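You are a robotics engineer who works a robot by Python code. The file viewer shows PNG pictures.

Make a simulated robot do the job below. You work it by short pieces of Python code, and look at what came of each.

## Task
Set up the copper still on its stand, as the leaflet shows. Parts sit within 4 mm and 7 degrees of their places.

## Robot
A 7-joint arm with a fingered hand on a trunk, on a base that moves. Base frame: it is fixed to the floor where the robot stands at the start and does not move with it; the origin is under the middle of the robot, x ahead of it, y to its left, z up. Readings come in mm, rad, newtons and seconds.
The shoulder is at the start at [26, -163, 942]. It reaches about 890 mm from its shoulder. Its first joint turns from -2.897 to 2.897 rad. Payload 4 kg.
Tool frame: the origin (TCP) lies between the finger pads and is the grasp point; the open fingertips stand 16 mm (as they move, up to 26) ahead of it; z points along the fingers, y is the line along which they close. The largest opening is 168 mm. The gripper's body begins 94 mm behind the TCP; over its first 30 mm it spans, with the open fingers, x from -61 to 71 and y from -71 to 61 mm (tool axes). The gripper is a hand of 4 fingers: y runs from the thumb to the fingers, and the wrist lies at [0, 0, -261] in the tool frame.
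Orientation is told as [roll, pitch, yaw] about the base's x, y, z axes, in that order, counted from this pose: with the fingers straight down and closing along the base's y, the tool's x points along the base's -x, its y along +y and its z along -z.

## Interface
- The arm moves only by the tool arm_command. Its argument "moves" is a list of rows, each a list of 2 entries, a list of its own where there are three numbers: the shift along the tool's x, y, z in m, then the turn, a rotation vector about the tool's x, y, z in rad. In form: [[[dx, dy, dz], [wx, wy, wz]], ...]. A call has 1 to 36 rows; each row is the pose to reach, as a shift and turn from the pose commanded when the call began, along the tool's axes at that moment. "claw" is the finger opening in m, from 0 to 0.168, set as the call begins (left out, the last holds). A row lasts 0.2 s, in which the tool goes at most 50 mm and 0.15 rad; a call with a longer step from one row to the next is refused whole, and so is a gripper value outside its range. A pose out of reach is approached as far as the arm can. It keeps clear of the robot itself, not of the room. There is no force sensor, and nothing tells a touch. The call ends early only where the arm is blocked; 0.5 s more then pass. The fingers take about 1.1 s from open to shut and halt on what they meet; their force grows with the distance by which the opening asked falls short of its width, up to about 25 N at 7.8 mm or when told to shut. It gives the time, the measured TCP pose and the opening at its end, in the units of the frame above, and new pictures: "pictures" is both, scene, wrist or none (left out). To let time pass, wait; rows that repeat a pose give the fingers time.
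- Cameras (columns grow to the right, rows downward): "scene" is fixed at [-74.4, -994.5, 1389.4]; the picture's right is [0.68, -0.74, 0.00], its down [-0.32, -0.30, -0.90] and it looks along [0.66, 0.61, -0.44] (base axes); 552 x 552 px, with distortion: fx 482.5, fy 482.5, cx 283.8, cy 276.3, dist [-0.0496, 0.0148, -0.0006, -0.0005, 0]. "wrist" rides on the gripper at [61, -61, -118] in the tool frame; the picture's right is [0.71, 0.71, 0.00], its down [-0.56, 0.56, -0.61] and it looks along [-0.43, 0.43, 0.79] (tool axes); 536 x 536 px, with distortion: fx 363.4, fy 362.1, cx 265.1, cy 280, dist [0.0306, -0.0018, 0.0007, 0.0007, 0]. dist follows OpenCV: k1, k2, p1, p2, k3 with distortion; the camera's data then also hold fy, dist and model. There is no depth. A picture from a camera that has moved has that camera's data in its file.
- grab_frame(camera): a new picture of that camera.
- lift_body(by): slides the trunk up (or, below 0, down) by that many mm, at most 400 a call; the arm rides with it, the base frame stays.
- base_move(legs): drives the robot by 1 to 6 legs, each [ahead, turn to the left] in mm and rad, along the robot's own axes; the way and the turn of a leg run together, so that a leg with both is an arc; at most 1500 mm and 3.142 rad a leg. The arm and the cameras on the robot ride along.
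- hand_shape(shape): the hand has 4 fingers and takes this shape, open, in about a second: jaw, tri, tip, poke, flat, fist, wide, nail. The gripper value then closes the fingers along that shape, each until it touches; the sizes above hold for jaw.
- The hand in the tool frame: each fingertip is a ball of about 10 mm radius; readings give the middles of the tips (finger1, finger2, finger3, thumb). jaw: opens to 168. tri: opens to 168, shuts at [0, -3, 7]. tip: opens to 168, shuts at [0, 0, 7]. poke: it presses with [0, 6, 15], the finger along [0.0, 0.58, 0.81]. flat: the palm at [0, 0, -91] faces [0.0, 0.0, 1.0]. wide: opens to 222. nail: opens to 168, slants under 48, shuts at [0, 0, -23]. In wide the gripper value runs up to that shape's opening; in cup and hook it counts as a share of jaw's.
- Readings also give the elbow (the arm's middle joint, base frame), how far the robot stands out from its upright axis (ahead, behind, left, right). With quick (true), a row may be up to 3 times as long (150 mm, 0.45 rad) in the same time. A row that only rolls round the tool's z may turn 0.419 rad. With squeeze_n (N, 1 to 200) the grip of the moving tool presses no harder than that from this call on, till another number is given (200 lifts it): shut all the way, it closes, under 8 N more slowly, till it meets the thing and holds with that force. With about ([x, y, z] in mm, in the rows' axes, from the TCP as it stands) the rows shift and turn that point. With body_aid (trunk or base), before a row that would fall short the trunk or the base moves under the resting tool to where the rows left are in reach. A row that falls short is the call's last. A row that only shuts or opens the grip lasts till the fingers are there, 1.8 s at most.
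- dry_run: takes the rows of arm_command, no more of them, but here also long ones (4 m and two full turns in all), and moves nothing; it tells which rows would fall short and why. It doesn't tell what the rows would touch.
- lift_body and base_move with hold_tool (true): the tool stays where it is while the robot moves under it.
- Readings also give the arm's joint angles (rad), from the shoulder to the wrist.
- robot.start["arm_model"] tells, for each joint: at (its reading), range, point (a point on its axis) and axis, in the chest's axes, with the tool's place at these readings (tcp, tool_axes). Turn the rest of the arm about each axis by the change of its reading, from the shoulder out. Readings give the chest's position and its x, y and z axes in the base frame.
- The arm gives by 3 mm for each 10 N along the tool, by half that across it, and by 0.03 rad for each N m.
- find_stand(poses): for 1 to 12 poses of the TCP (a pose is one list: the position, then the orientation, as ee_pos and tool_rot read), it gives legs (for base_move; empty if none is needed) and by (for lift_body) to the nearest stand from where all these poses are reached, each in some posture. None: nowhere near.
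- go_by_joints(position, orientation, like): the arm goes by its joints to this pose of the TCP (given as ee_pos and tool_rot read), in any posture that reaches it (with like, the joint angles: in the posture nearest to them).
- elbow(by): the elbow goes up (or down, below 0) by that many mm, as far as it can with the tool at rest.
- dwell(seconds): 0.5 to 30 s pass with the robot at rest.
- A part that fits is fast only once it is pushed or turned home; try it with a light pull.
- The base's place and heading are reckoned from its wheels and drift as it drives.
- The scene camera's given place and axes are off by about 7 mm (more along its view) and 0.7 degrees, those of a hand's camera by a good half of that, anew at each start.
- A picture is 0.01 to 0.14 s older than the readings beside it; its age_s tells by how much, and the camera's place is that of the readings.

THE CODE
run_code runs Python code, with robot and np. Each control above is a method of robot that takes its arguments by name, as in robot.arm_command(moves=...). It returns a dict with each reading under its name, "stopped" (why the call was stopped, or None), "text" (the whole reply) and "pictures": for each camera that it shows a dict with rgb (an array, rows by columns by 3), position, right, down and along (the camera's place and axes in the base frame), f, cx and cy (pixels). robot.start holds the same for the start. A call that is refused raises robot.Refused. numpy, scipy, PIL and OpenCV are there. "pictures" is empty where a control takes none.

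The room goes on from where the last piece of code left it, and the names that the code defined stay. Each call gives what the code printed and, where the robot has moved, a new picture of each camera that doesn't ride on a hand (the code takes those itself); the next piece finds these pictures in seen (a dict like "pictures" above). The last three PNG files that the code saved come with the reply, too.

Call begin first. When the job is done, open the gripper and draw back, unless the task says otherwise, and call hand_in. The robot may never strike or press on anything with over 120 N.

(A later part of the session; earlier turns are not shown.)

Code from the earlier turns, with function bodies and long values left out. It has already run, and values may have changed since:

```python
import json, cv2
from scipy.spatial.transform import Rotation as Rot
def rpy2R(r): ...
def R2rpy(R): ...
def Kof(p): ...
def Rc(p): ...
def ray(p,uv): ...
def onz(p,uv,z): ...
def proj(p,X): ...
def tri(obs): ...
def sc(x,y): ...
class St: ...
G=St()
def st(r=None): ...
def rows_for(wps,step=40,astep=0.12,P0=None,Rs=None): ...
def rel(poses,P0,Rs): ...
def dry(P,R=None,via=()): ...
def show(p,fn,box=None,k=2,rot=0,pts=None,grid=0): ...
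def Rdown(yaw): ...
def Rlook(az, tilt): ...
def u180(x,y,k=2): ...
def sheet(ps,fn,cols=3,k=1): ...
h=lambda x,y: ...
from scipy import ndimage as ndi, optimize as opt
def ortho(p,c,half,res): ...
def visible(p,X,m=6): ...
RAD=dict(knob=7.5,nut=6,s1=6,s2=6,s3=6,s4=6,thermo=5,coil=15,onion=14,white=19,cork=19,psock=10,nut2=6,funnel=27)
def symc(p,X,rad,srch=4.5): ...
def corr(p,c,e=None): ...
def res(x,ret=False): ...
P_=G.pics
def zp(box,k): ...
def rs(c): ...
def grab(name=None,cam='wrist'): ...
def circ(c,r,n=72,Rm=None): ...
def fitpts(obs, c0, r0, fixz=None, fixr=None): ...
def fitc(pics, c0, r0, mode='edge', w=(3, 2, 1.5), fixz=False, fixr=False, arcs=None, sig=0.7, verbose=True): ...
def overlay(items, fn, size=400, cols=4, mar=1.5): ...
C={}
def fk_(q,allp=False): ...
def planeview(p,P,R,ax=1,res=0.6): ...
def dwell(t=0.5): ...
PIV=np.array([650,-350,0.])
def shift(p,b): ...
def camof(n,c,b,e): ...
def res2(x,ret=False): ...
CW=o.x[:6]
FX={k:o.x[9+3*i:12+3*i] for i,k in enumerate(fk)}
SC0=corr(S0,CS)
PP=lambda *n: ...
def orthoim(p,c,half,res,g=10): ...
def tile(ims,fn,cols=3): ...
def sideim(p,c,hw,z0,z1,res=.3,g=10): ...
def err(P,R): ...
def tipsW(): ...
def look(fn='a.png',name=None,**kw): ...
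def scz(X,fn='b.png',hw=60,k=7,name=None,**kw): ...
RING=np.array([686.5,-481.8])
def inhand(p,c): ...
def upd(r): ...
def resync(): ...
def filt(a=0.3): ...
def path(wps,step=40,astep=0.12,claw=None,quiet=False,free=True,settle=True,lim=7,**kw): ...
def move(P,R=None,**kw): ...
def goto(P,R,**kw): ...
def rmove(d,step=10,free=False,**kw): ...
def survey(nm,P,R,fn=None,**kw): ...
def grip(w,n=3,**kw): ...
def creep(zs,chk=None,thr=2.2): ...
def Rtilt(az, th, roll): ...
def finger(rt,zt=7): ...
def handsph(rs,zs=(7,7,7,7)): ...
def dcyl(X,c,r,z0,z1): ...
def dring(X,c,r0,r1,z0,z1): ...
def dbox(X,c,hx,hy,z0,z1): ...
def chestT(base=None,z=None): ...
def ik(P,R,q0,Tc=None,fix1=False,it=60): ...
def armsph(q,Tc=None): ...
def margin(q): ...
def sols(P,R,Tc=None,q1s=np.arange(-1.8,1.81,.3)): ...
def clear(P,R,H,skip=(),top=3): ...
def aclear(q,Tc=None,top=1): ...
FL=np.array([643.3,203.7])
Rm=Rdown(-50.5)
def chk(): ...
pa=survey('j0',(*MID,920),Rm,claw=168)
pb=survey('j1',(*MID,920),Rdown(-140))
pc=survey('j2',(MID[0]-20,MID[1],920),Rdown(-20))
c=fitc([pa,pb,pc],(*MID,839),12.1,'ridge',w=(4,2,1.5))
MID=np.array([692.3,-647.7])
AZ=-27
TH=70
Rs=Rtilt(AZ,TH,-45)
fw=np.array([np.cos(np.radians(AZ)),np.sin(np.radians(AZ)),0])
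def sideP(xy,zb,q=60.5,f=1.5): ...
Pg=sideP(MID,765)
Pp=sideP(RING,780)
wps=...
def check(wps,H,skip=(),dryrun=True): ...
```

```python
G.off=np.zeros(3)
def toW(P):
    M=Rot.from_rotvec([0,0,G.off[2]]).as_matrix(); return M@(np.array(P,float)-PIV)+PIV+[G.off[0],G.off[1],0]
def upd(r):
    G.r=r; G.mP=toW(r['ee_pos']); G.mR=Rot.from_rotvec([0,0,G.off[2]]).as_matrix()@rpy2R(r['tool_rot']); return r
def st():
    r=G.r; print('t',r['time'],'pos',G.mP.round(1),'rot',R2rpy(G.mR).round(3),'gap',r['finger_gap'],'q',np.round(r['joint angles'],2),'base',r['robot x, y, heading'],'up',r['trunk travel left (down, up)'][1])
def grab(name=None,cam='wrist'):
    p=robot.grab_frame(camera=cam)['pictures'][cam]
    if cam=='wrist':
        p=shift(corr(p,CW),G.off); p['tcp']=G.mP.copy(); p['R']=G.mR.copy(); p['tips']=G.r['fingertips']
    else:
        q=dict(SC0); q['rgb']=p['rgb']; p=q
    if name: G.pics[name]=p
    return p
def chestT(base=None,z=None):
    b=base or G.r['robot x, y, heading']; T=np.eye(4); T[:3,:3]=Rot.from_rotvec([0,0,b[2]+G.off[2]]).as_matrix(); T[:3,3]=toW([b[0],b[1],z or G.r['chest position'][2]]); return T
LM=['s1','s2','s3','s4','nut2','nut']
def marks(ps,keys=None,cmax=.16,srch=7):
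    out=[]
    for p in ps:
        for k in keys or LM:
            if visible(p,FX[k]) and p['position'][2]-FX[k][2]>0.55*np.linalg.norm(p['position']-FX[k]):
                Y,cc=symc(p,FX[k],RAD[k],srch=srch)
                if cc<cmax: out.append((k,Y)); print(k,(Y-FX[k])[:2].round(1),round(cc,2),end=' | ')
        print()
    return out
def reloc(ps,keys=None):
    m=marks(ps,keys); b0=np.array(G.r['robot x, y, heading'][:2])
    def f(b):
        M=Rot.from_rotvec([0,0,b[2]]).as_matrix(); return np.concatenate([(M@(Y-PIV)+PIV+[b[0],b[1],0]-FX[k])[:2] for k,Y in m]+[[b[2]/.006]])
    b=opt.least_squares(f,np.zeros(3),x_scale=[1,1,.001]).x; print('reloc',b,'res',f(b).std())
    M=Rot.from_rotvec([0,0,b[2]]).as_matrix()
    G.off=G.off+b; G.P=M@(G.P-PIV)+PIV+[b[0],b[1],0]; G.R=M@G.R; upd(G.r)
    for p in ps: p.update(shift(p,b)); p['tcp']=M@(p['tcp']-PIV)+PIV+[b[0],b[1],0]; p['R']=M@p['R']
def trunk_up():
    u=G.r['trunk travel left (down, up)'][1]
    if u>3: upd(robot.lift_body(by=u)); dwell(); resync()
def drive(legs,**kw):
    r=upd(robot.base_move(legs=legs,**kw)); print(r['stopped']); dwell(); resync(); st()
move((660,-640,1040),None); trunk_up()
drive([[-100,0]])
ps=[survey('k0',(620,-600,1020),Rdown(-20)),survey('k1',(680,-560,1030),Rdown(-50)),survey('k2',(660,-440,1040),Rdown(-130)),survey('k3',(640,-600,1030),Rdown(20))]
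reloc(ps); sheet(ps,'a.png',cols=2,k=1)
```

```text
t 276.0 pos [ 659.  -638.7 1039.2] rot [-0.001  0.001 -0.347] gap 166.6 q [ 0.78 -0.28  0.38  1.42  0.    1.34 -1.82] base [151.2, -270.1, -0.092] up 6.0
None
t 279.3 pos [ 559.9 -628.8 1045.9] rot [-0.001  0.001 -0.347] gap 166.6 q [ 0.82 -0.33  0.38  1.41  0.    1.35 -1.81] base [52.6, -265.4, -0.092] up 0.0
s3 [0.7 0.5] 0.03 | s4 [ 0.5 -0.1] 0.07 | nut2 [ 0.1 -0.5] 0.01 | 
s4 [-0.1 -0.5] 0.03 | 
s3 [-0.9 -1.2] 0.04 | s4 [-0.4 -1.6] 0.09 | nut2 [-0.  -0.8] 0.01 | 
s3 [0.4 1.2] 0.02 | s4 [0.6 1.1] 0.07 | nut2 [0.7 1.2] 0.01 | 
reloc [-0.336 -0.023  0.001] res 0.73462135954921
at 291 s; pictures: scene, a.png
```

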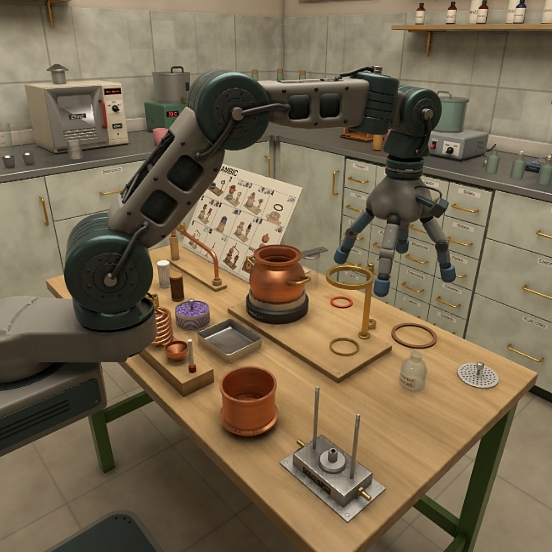

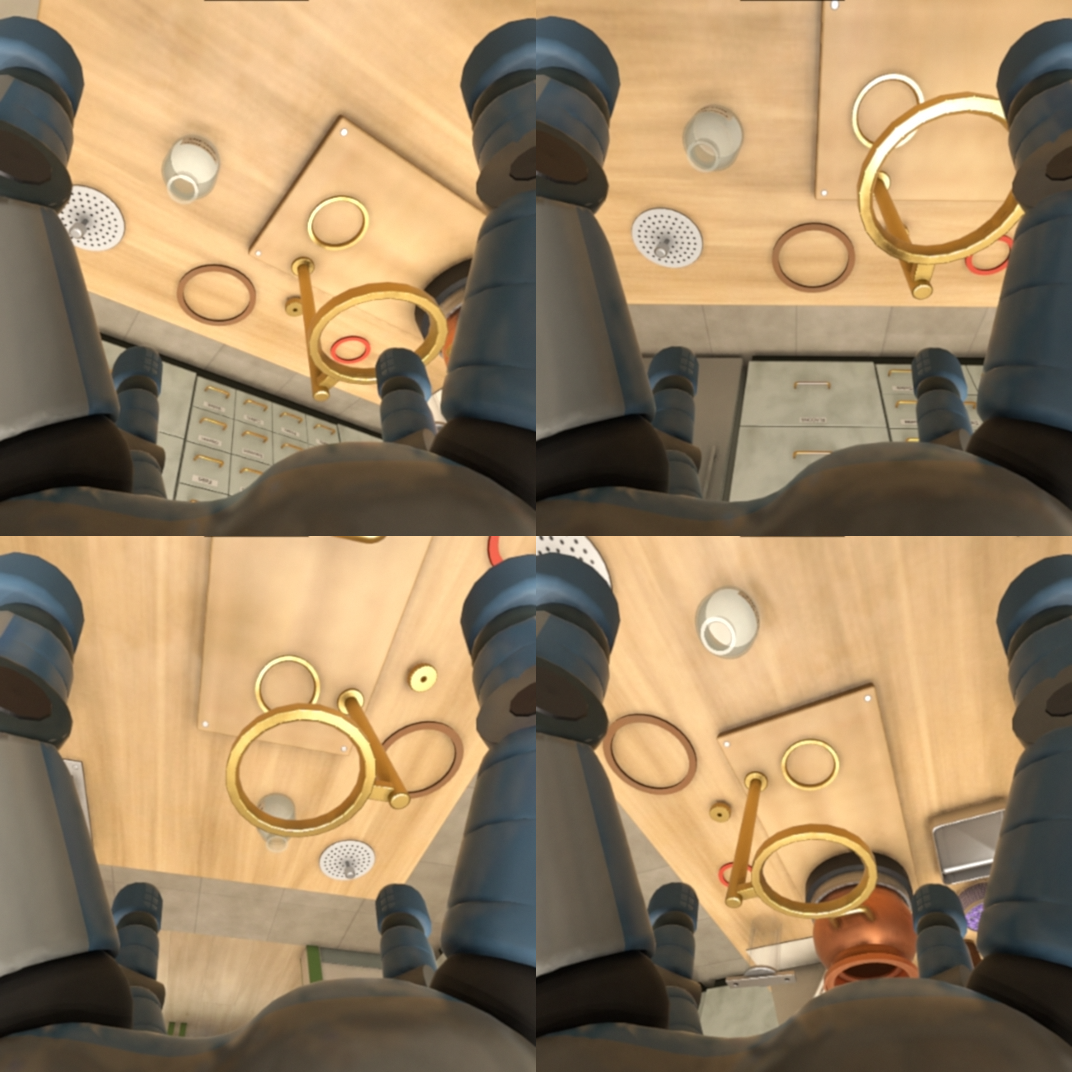

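```python
c=fitc(PP('k0','k1','k3','j1','j2'),C['flask'][:3],12.1,'ridge',w=(2,1.5)); MID=c[:2].copy()
Pg=sideP(MID,765)
move((660,-640,1030),Rdown(-40),claw=98)
wps=[(Pg+[0,0,180],Rs),(Pg+[0,0,80],Rs),(Pg,Rs),(Pg+[0,0,27],Rs),(Pp+[-45,-40,12],Rs),(Pp+[0,0,12],Rs),(Pp,Rs),(Pp-30*fw+[0,0,3],Rs),(Pp-75*fw+[0,0,15],Rs),(Pp-110*fw+[0,0,60],Rs)]
check(wps,handsph([59]*4))
move(Pg+[0,0,180],Rs); print(aclear(G.r['joint angles']))
move(Pg+[0,0,90],Rs,step=20); print(aclear(G.r['joint angles']))
p=look(pts=proj(grab(),circ(c[:3],12.1)))
```

```text
circle [ 692.876 -647.202  839.169   12.09 ] n [90, 88, 90, 90, 90] mad 0.27
t 293.8 pos [ 659.3 -642.  1030.7] rot [ 0.003  0.001 -0.698] gap 98.2 q [ 0.56 -0.06  0.78  0.83 -0.06  1.53 -1.4 ] base [52.7, -265.4, -0.092] up 0.0
[ 688. -645. 1008.] [(33.6, 'uring', 'f1'), (96.4, 'arm_', 'f1')]
[ 688. -645.  908.] [(29.9, 'uring', 'f1'), (95.2, 'arm_', 'f1')]
[ 688. -645.  828.] [(11.3, 'table', 'f0'), (16.7, 'board', 'f1')]
[ 688. -645.  855.] [(20.3, 'table', 'f0'), (22.1, 'board', 'f1')]
[ 637. -519.  855.] [(13.5, 'uring', 'f2'), (16.3, 'lring', 'f1')]
[ 682. -479.  855.] [(13.5, 'uring', 'f2'), (16.3, 'lring', 'f1')]
[ 682. -479.  843.] [(7.1, 'lring', 'f1'), (10.8, 'board', 'f0')]
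[ 655. -466.  846.] [(9.3, 'lring', 'f0'), (11.5, 'board', 'f0')]
[ 615. -445.  858.] [(16.2, 'board', 'f0'), (21.8, 'thermo', 'wrist')]
[ 584. -430.  903.] [(28.7, 'thermo', 'wrist'), (33.3, 'board', 'f1')]
every row is in reach

t 297.3 pos [ 689.4 -644.2 1007.9] rot [-1.089 -0.728  0.761] gap 98.3 q [ 1.02 -0.76  0.43  2.22  0.16 -0.71 -2.2 ] base [52.7, -265.4, -0.092] up 0.0
[(158.8, 'rod1', 'fore2')]
t 299.2 pos [ 688.7 -644.5  917.2] rot [-1.096 -0.726  0.771] gap 98.3 q [ 0.98 -0.72  0.74  2.16  0.2  -0.98 -2.15] base [52.7, -265.4, -0.092] up 0.0
[(90.8, 'rod1', 'fore2')]
at 299 s; pictures: scene, a.png
```

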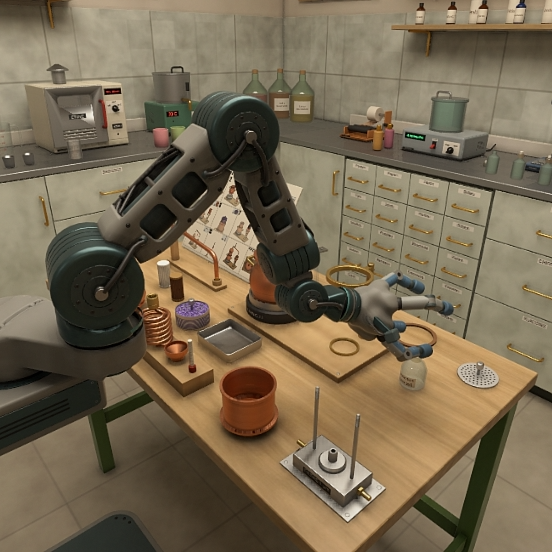

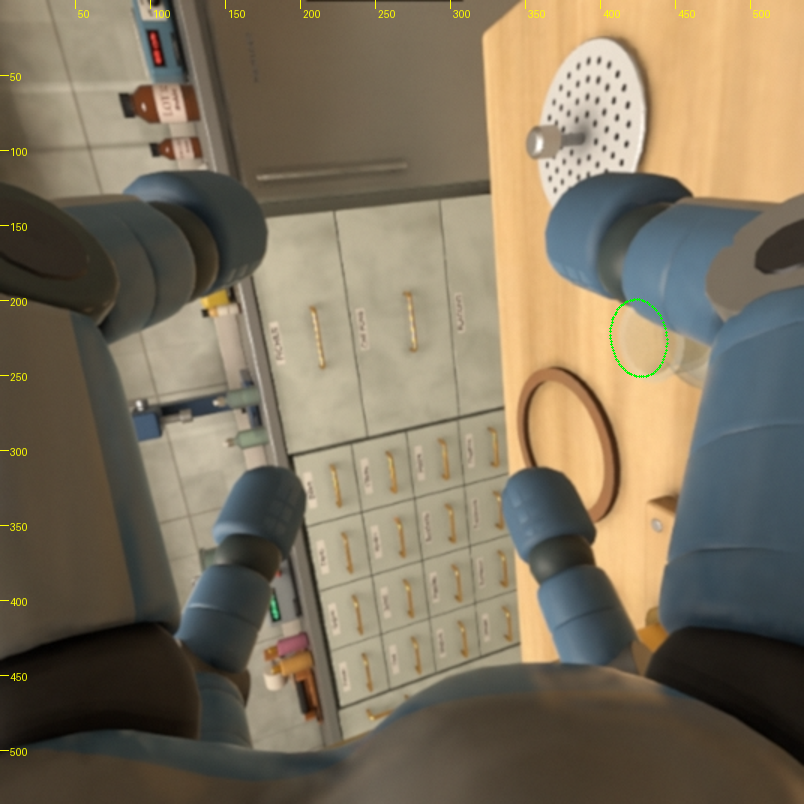

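```python
def flaskpts(c,zb): return np.concatenate([circ((c[0],c[1],zb+dz),r_,36) for dz,r_ in[(1,24.5),(39,25.5),(74,12.1)]])
def showov(pts,fn='a.png',name=None,k=2,**kw):
    p=grab(name); show(p,fn,pts=proj(p,pts),k=k,grid=50,**kw); return p
goto(Pg+[0,0,35],Rs,step=12); showov(flaskpts(MID,765),'c.png',k=1.5)
goto(Pg,Rs,step=8); showov(flaskpts(MID,765)); scz((*MID,800),hw=55,k=8); print(tipsW(),aclear(G.r['joint angles']))
```

```text
t 301.1 pos [ 687.5 -645.2  861.6] rot [-1.096 -0.726  0.771] gap 98.3 q [ 0.96 -0.69  0.95  2.08  0.23 -1.1  -2.11] base [52.7, -265.4, -0.092] up 0.0
t 302.9 pos [ 687.7 -643.9  828.2] rot [-1.095 -0.726  0.771] gap 98.3 q [ 0.93 -0.65  1.08  2.01  0.26 -1.16 -2.08] base [52.7, -265.4, -0.092] up 0.0
[[ 662.732 -676.924  787.528]
 [ 699.769 -602.627  786.949]
 [ 724.53  -616.812  864.241]
 [ 687.331 -690.075  864.893]] [(27.6, 'col', 'fore2')]
at 303 s; pictures: scene, c.png, a.png, b.png
```

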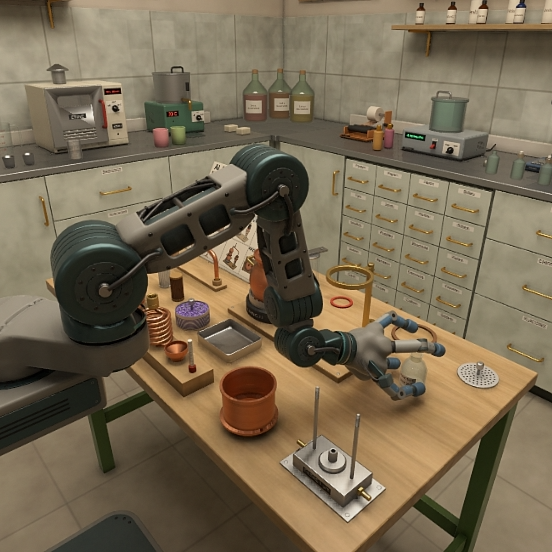

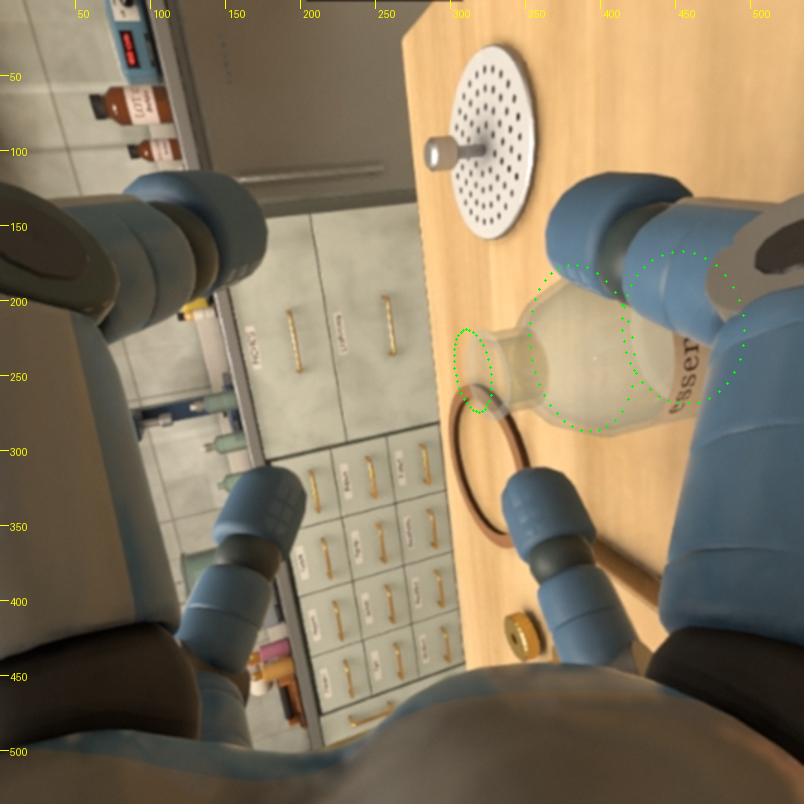

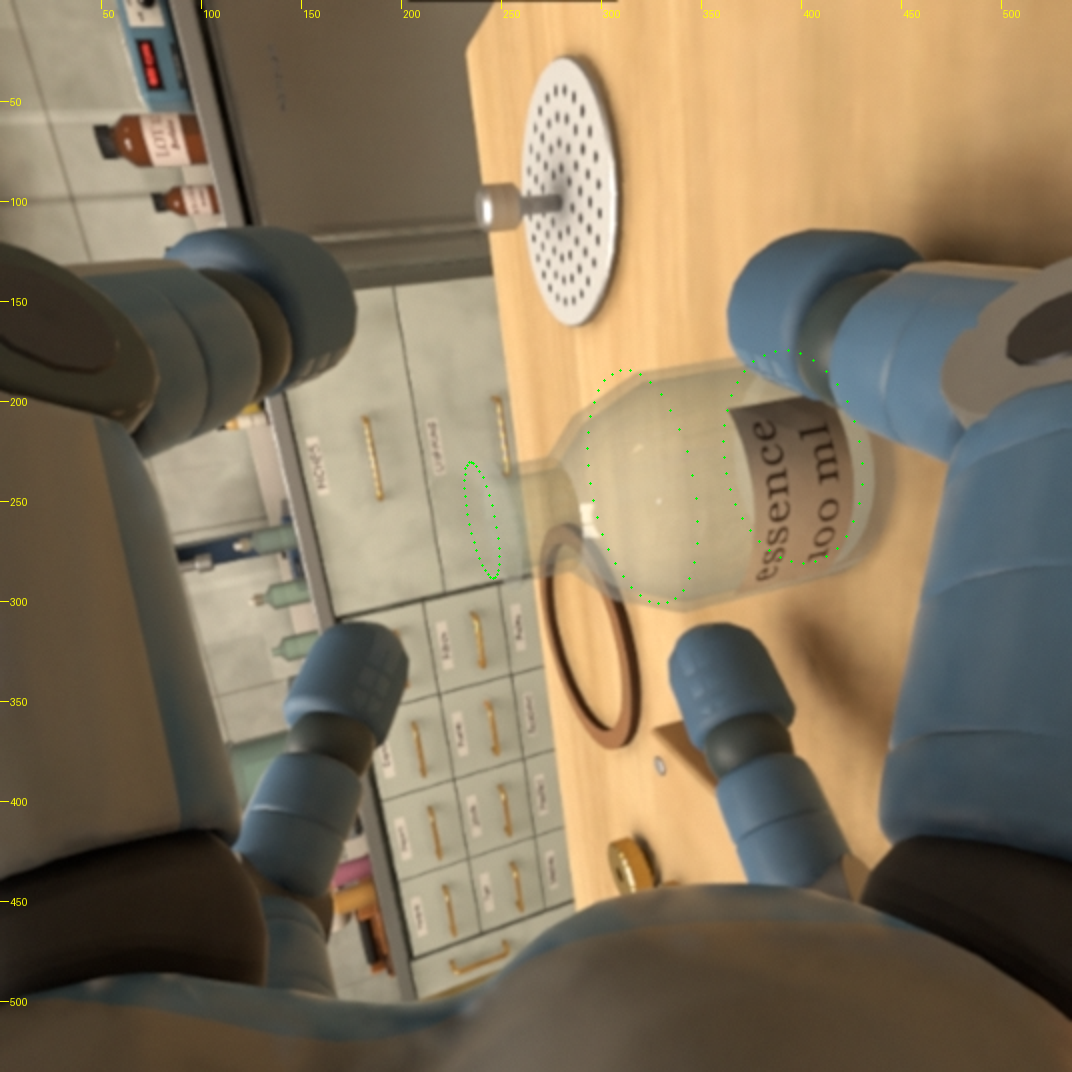

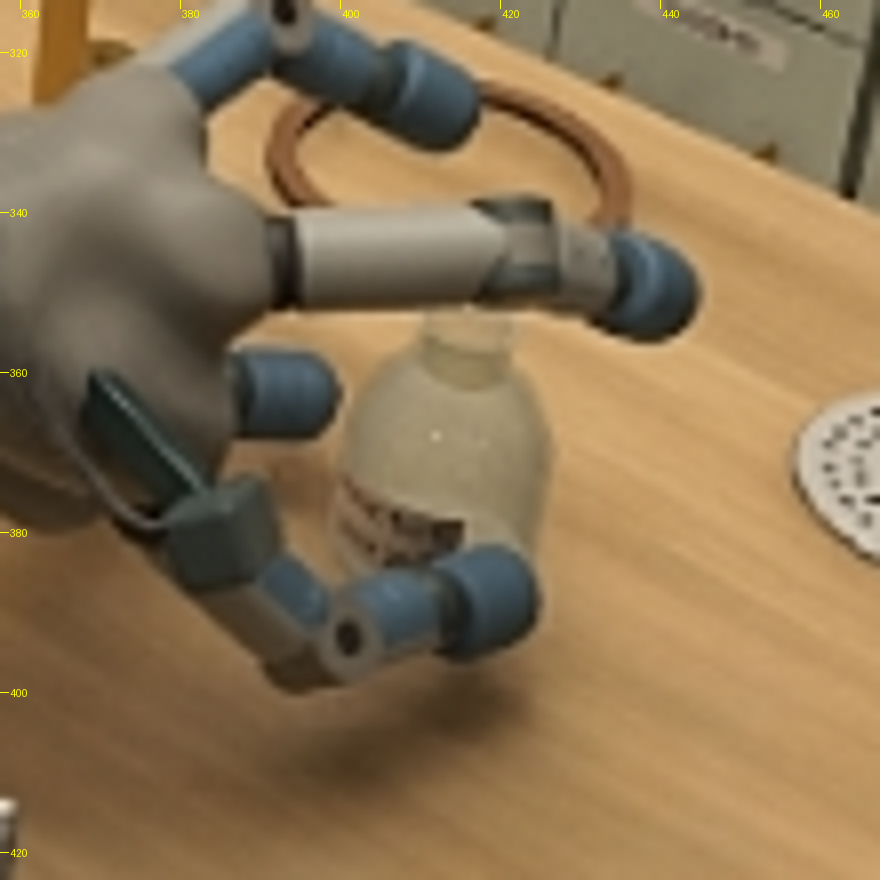

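```python
grip(80,3,squeeze_n=6); grip(68,4); showov(flaskpts(MID,764),'c.png',k=1.5)
grip(45,5); grip(20,6); showov(flaskpts(MID,764)); print(tipsW())
```

```text
gap 80.3 [[49.1, 0.6, 5.9], [0.5, 49.3, 5.7], [-50.2, 0.2, 5.7], [0.2, -49.7, 6.7]] tcp [687.7, -643.9, 828.2]
gap 68.1 [[44.6, -0.1, 7.2], [-0.5, 45.3, 7.1], [-42.7, 0.5, 6.6], [0.8, -42.7, 6.8]] tcp [687.7, -643.9, 828.2]
gap 62.2 [[40.4, -0.3, 6.0], [-0.5, 40.8, 6.0], [-34.1, 0.6, 3.9], [0.0, -37.2, 5.6]] tcp [687.8, -644.0, 828.1]
gap 61.8 [[40.4, -0.3, 6.0], [0.7, 42.0, 6.4], [-32.8, 0.1, 5.7], [-0.6, -36.2, 5.1]] tcp [687.8, -644.0, 828.1]
[[ 671.105 -667.813  799.423]
 [ 697.132 -616.001  797.523]
 [ 710.154 -629.24   847.856]
 [ 688.606 -672.62   850.816]]
at 318 s; pictures: scene, c.png, a.png
```

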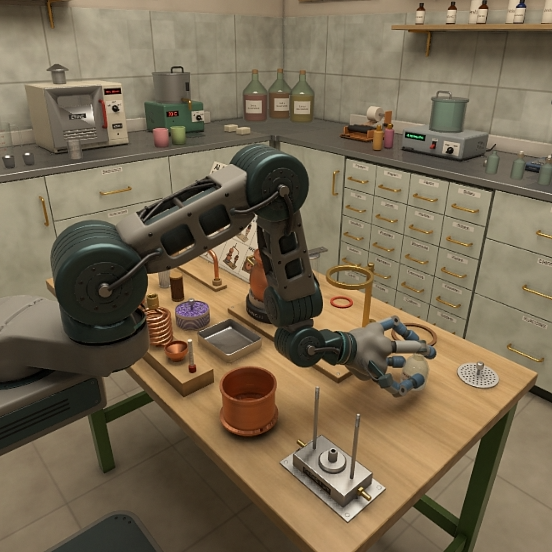

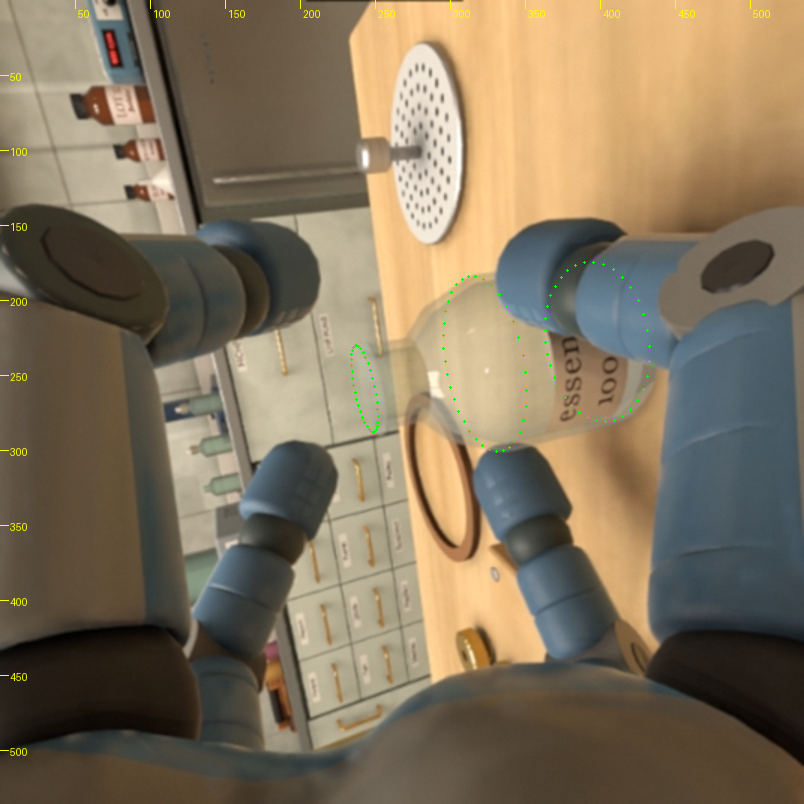

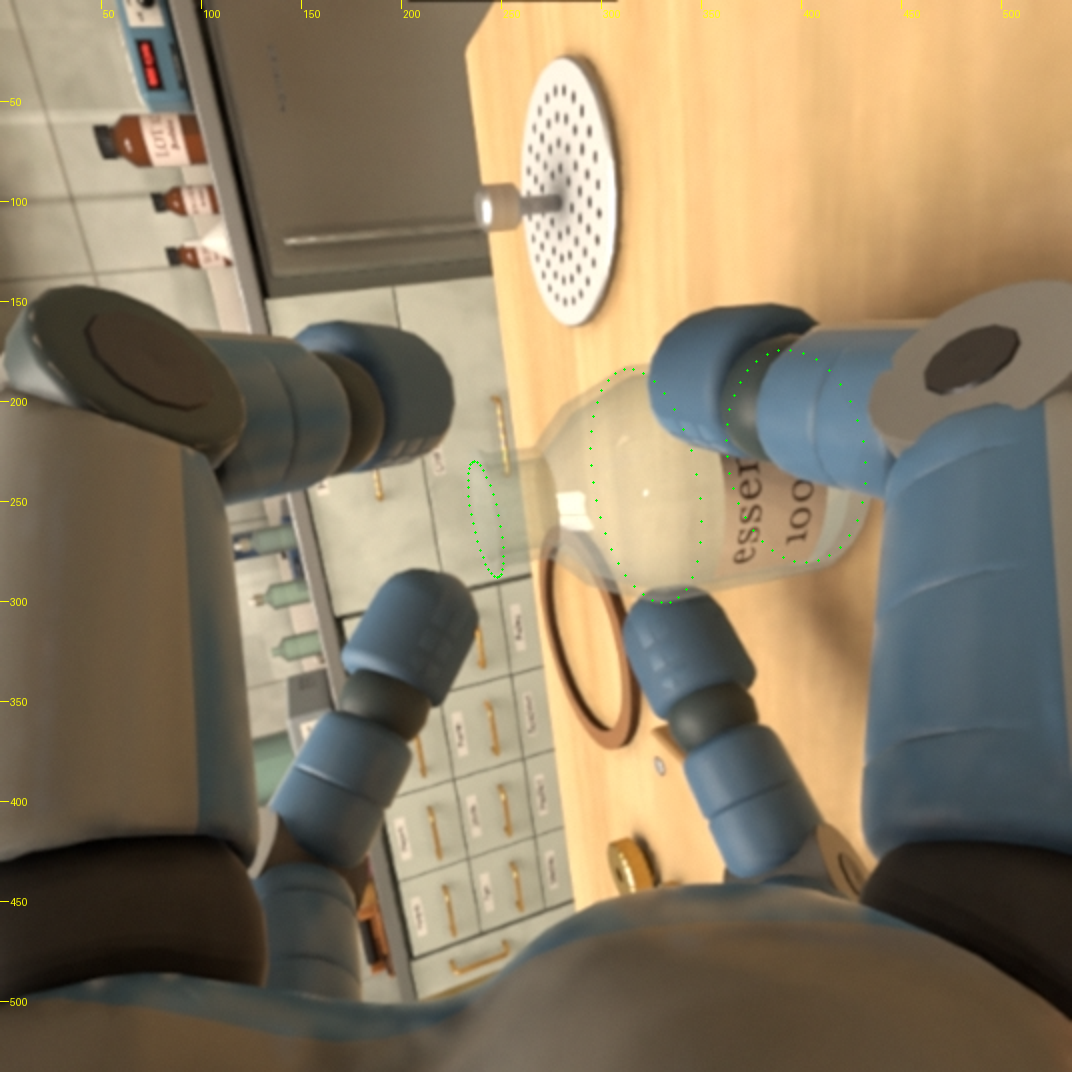

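```python
rmove((0,0,22),step=4); print(G.r['fingertips'])
p=grab('m0'); show(p,'a.png',box=(200,140,470,340),k=5,grid=10); scz((*MID,820),hw=45,k=9);
```

```text
t 322.3 pos [ 688.4 -645.8  849.4] rot [-1.094 -0.726  0.771] gap 61.8 q [ 0.95 -0.68  1.    2.05  0.24 -1.11 -2.1 ] base [52.7, -265.4, -0.092] up 0.0
[[40.4, -0.3, 6.0], [0.7, 42.0, 6.4], [-32.8, 0.1, 5.7], [-0.6, -36.2, 5.1]]
at 323 s; pictures: scene, a.png, b.png
```

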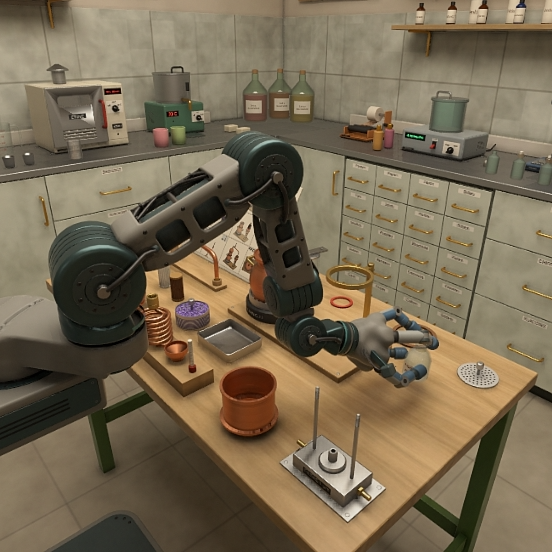

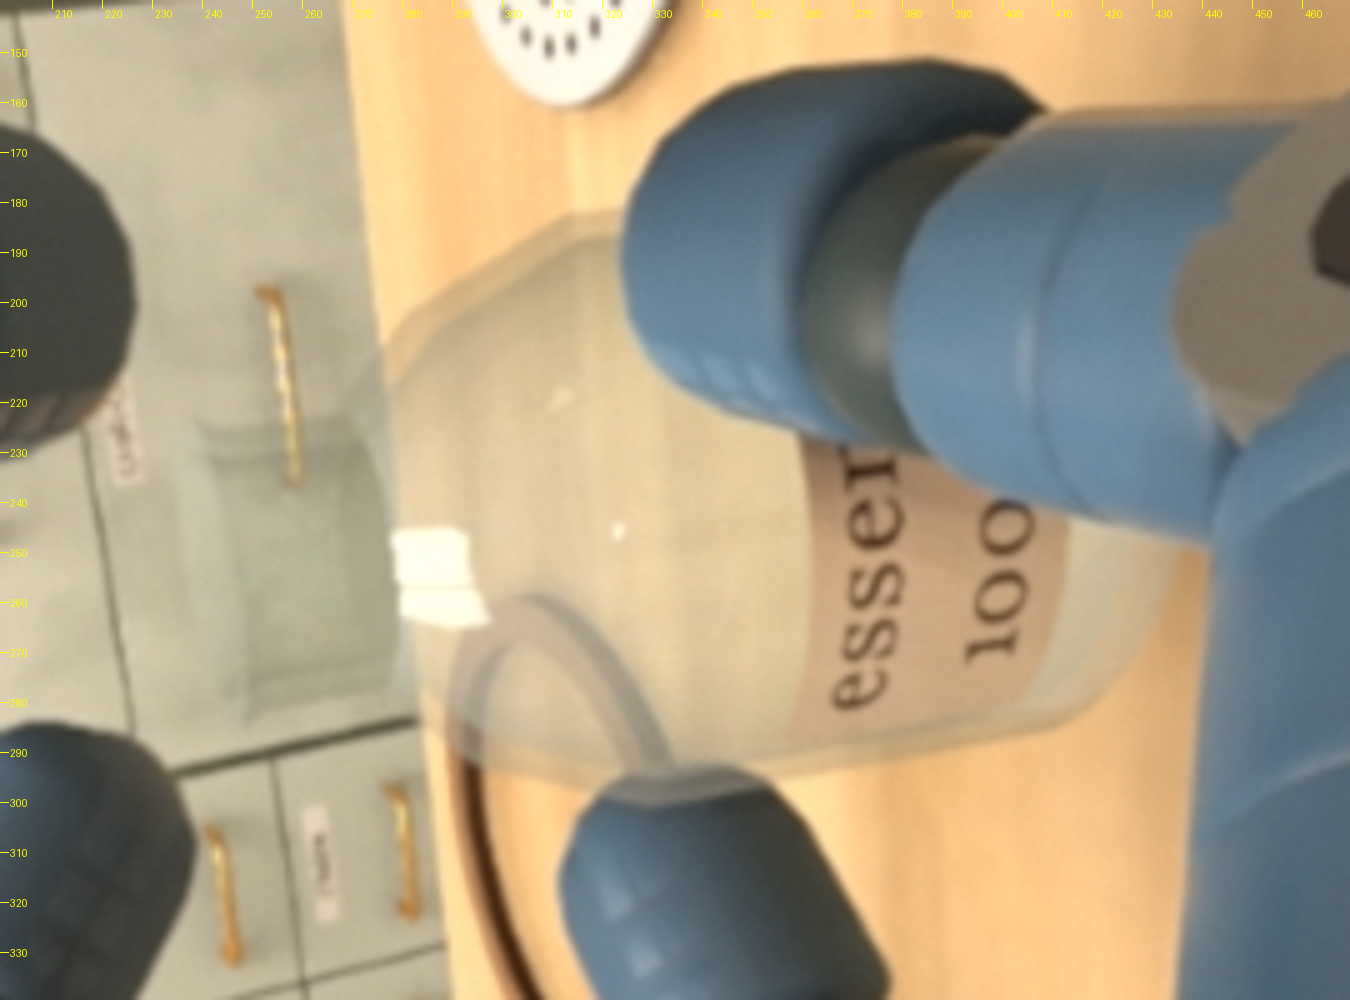

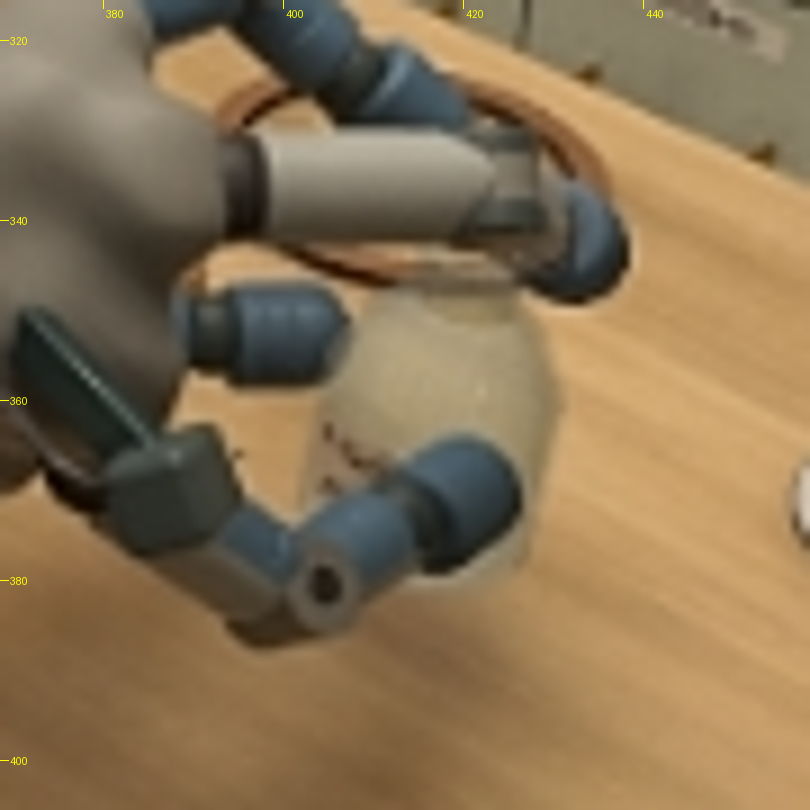

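```python
zz=zp((200,140),5)
def axfit(p,sil,cir,x0,prior=None):
    def f(x):
        B=x[:3]; a=np.array([x[3],x[4],1.]); a/=np.linalg.norm(a); out=[]
        for uv,r_ in sil:
            o_,d=ray(p,uv); n=np.cross(d,a); n/=np.linalg.norm(n); out.append(abs((B-o_)@n)-r_)
        for uv,hh,r_ in cir:
            t=np.linspace(0,2*np.pi,720); u=np.cross(a,[1,0,0]);u/=np.linalg.norm(u);v=np.cross(a,u)
            Cc=proj(p,B+hh*a+r_*(np.cos(t)[:,None]*u+np.sin(t)[:,None]*v)); i=np.argmin(((Cc-uv)**2).sum(1)); tt=Cc[(i+1)%720]-Cc[i-2]; tt/=np.linalg.norm(tt); d=uv-Cc[i]; out.append(.42*(d[0]*tt[1]-d[1]*tt[0]))
        if prior: out+=prior(B,a)
        return np.array(out)
    o_=opt.least_squares(f,x0,x_scale=[1,1,1,.01,.01],diff_step=1e-4); print(o_.x,o_.fun.round(1)); return o_.x
p=P_['m0']; tw=tipsW(); lat=np.array([-fw[1],fw[0],0])
sil=[(zz(700,800),25.5),(zz(900,762),25.5),(zz(1050,728),25.5),(zz(590,211),25.5),(zz(280,423),12),(zz(330,702),12)]
cir=[(zz(195,412),75,13.2),(zz(245,725),75,13.2),(zz(180,500),75,13.2),(zz(1178,560),0,24),(zz(1140,660),0,24)]
x=axfit(p,sil,cir,[*MID,788,0.01,0.01],lambda B,a:[((B+34*a)-(tw[0]+tw[1])/2)@lat,a@lat*20])
FB=G.mR.T@(x[:3]-G.mP); print('base in hand',FB,'rel. to expected',x[:3]-[*MID,764+22],'tilt fw',np.degrees(x[3:5]@fw[:2]))
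```

```text
[ 693.248 -648.207  784.486    0.06    -0.043] [ 0.4  0.3 -0.4  0.8 -0.2  0.2 -0.4  0.  -0.2  0.  -0.2 -0.5 -0.2]
base in hand [41.748 41.839 27.387] rel. to expected [ 0.372 -1.004 -1.514] tilt fw 4.167493151416193
at 323 s; pictures: none, as the robot has not moved
```

```python
Rs2=Rtilt(AZ,74,-45)
def flP(B): return np.array(B,float)-Rs2@FB
wps=[(flP([*MID,796]),Rs2),(flP([RING[0]-45,RING[1]-45,794]),Rs2),(flP([*RING,794]),Rs2)]
check(wps+[(flP([*RING,778]),Rs2)],handsph([41,42,34,36]))
print(clear(flP([*RING,778]),Rs2,handsph([56]*4)))
path(wps,step=14,astep=.03); goto(flP([*RING,792]),Rs2)
B=G.mP+G.mR@FB; print(B, aclear(G.r['joint angles']))
showov(np.concatenate([flaskpts(B,B[2]),circ((*RING,785),31.3,90)])); scz((*RING,850),hw=65,k=7);
```

```text
[ 684. -643.  860.] [(32.1, 'col', 'wrist'), (43.4, 'board', 'f1')]
[ 633. -522.  858.] [(21.0, 'uring', 'f2'), (26.0, 'col', 'wrist')]
[ 678. -477.  858.] [(21.7, 'uring', 'f2'), (29.6, 'lring', 'f1')]
[ 678. -477.  842.] [(14.5, 'lring', 'f1'), (16.5, 'board', 'f1')]
every row is in reach

[(7.2, 'lring', 'f1'), (11.9, 'board', 'f0'), (24.5, 'thermo', 'wrist')]
t 329.5 pos [ 678.5 -477.4  858.8] rot [-1.187 -0.748  0.834] gap 61.6 q [-0.09  0.47  1.01  2.39  0.06 -1.55 -2.29] base [52.7, -265.4, -0.092] up 0.0
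t 330.6 pos [ 677.5 -478.1  856.7] rot [-1.187 -0.746  0.833] gap 61.6 q [-0.09  0.47  1.02  2.39  0.06 -1.56 -2.29] base [52.7, -265.4, -0.092] up 0.0
[ 686.468 -482.691  792.343] [(38.3, 'thermo', 'fore2')]
at 331 s; pictures: scene, a.png, b.png
```

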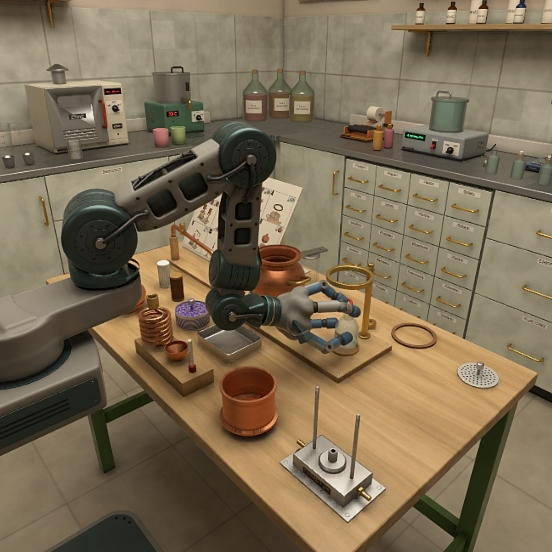

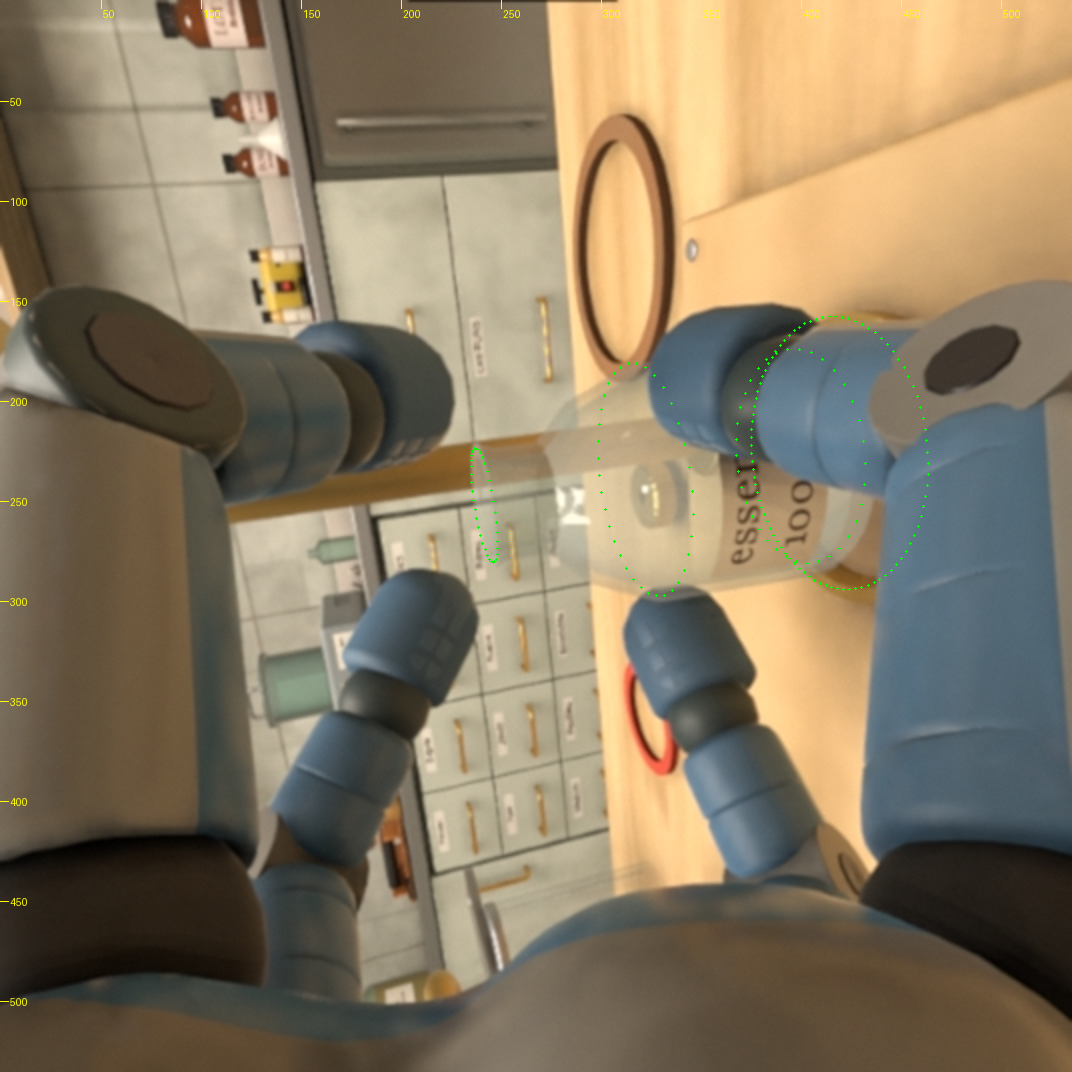

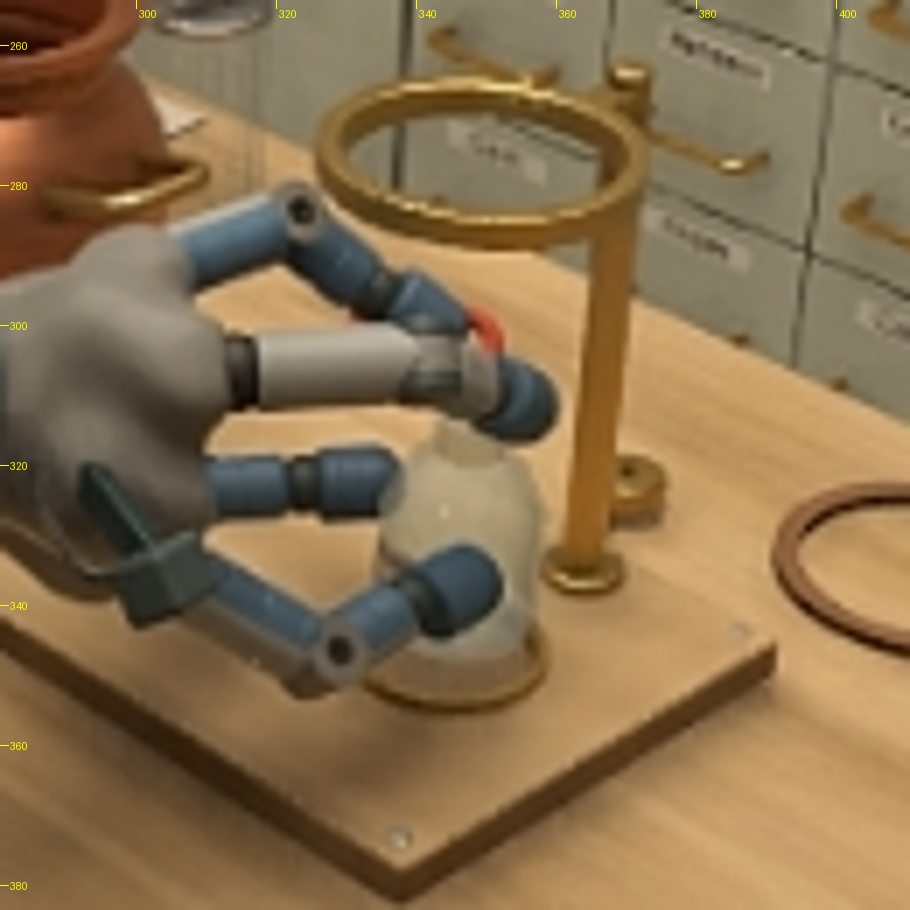

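```python
z0=flP([*RING,0])[2]
rmove((0,0.7,-6),step=3,quiet=True)
creep([z0+783,z0+781,z0+779.5,z0+778],None,thr=2.0)
B=G.mP+G.mR@FB; print(B)
showov(np.concatenate([flaskpts(B,B[2]),circ((*RING,785),31.3,90)])); scz((*RING,810),hw=35,k=12);
```

```text
z 847.3640220802365 e [-0.3  0.5 -0.5] a [-1.  0.  1.] tips z [6.  6.4 5.7 5.1] 61.6 
z 845.3640220802365 e [ 0.2  1.  -0.4] a [-1.  0.  1.] tips z [6.  6.4 5.7 5.1] 61.6 
z 843.8640220802365 e [ 1.3  0.2 -0.9] a [-1.  0.  1.] tips z [6.  6.1 5.7 5.1] 61.6 
z 842.3640220802365 e [ 0.8  0.6 -0.3] a [-1.  0.  1.] tips z [6.  6.1 5.7 5.1] 61.6 
[ 687.266 -480.79   777.743]
at 340 s; pictures: scene, a.png, b.png
```

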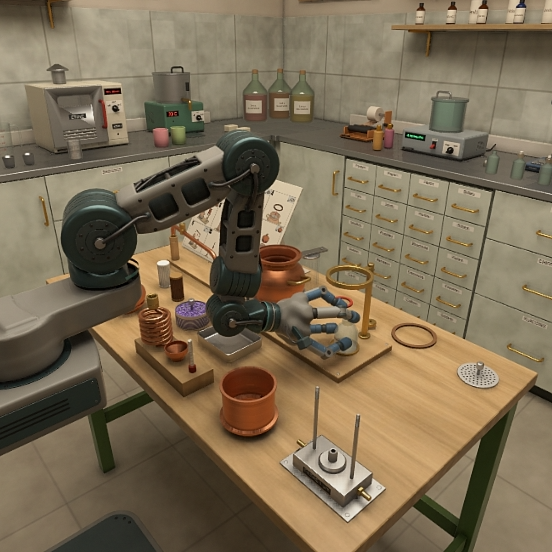

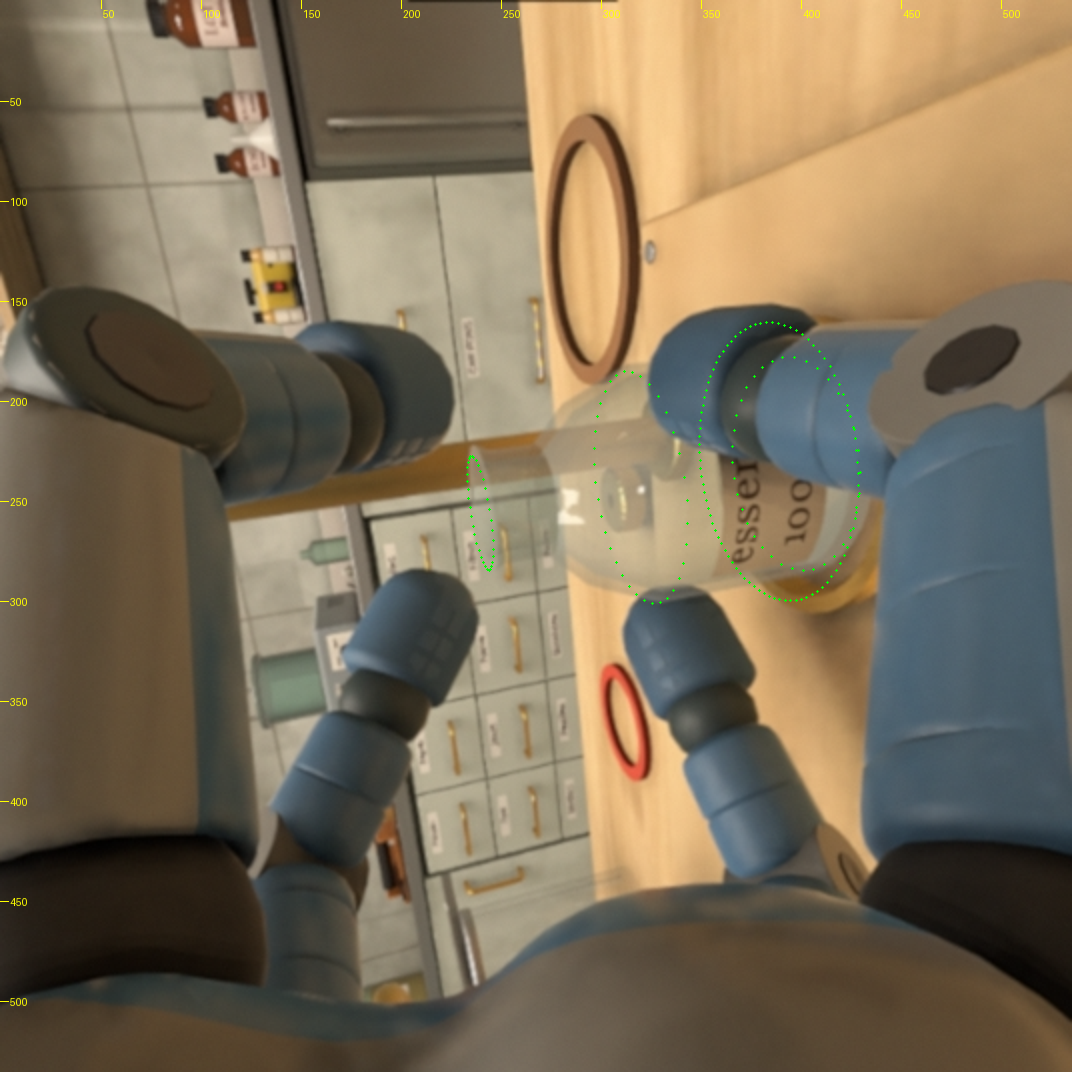

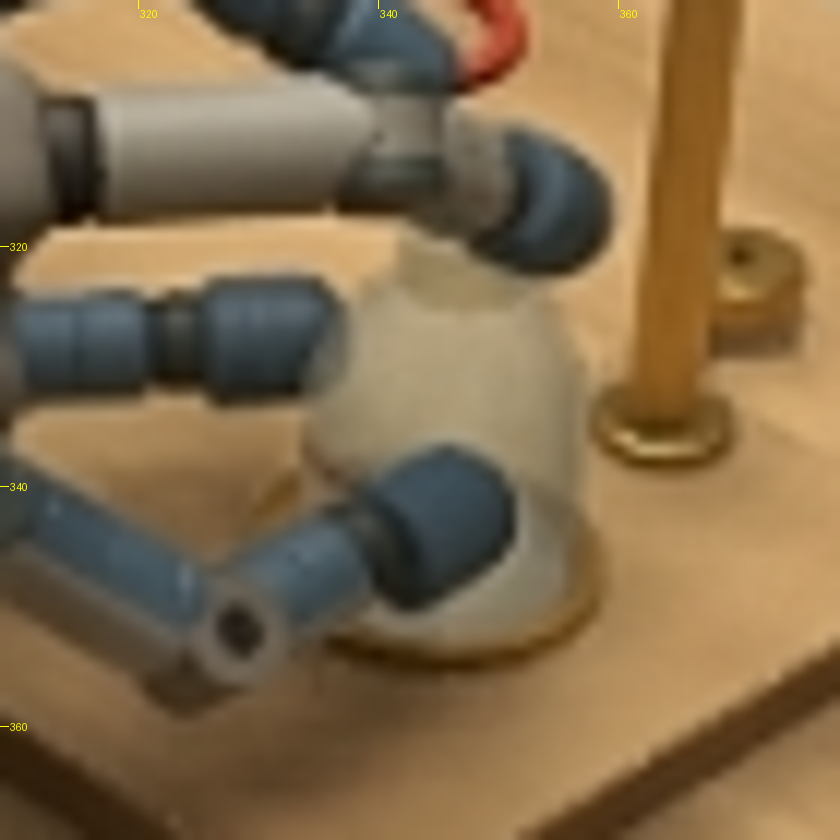

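```python
ps=[p for n,p in G.pics.items() if 'tcp' in p and n[0] in 'ghijkm']
Mp=np.array([p['R'].T@(p['position']-p['tcp']) for p in ps]); Mr=Rot.from_matrix([p['R'].T@Rc(p) for p in ps])
MP=Mp.mean(0); MR=Mr.mean().as_matrix(); print(len(ps),MP,Mp.std(0),(Mr*Mr.mean().inv()).as_rotvec().std(0)*1000)
def setcam(p,P,R):
    p['tcp']=np.array(P,float);p['R']=R;p['position']=P+R@MP; p['right'],p['down'],p['along']=(R@MR).T; return p
def grab(name=None,cam='wrist'):
    p=robot.grab_frame(camera=cam)['pictures'][cam]
    if cam=='wrist':
        p=shift(corr(p,CW),G.off); R2=Rc(p)@MR.T; R=Rot.from_matrix([R2,G.mR]).mean().as_matrix(); P=(p['position']-R@MP+G.mP)/2
        setcam(p,P,R); p['tips']=G.r['fingertips']
    else:
        q=dict(SC0); q['rgb']=p['rgb']; p=q
    if name: G.pics[name]=p
    return p
def toolpic(p): return setcam(dict(p),np.zeros(3),np.eye(3))
def moved(p0,p1,box):
    a,b=[cv2.cvtColor(p['rgb'],cv2.COLOR_RGB2GRAY)[box[1]:box[3],box[0]:box[2]].astype(np.float32) for p in(p0,p1)]
    M=np.eye(2,3,dtype=np.float32); cc,M=cv2.findTransformECC(a,b,M,cv2.MOTION_TRANSLATION); return M[:,2].round(1),round(cc,2)
p=grab(); print(p['tcp']+p['R']@FB, moved(P_['m0'],p,(362,235,410,282)))
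creep([z0+776.5,z0+775],lambda:moved(P_['m0'],grab(),(362,235,410,282)),thr=2.0)
p=grab();B=p['tcp']+p['R']@FB; print(B)
showov(np.concatenate([flaskpts(B,B[2]),circ((*RING,785),31.3,90)]),box=(200,140,470,340),k=4); scz((*RING,810),hw=35,k=12);
```

```text
19 [  58.662  -62.143 -120.319] [0.88  1.092 0.997] [1.362 1.063 1.253]
[ 687.257 -481.339  777.353] (array([-0.5, -0.3], dtype=float32), 0.94)
z 840.8640220802365 e [-0.5 -0.1  0.8] a [-2. -1.  1.] tips z [6.  6.1 5.7 5.1] 61.6 (array([-2.3, -0.1], dtype=float32), 0.92)
z 839.3640220802365 e [-0.5  0.   1.9] a [-2. -3.  1.] tips z [6.  6.1 5.7 5.1] 61.6 (array([-3.2,  0. ], dtype=float32), 0.92)
[ 686.667 -482.009  776.307]
at 346 s; pictures: scene, a.png, b.png
```

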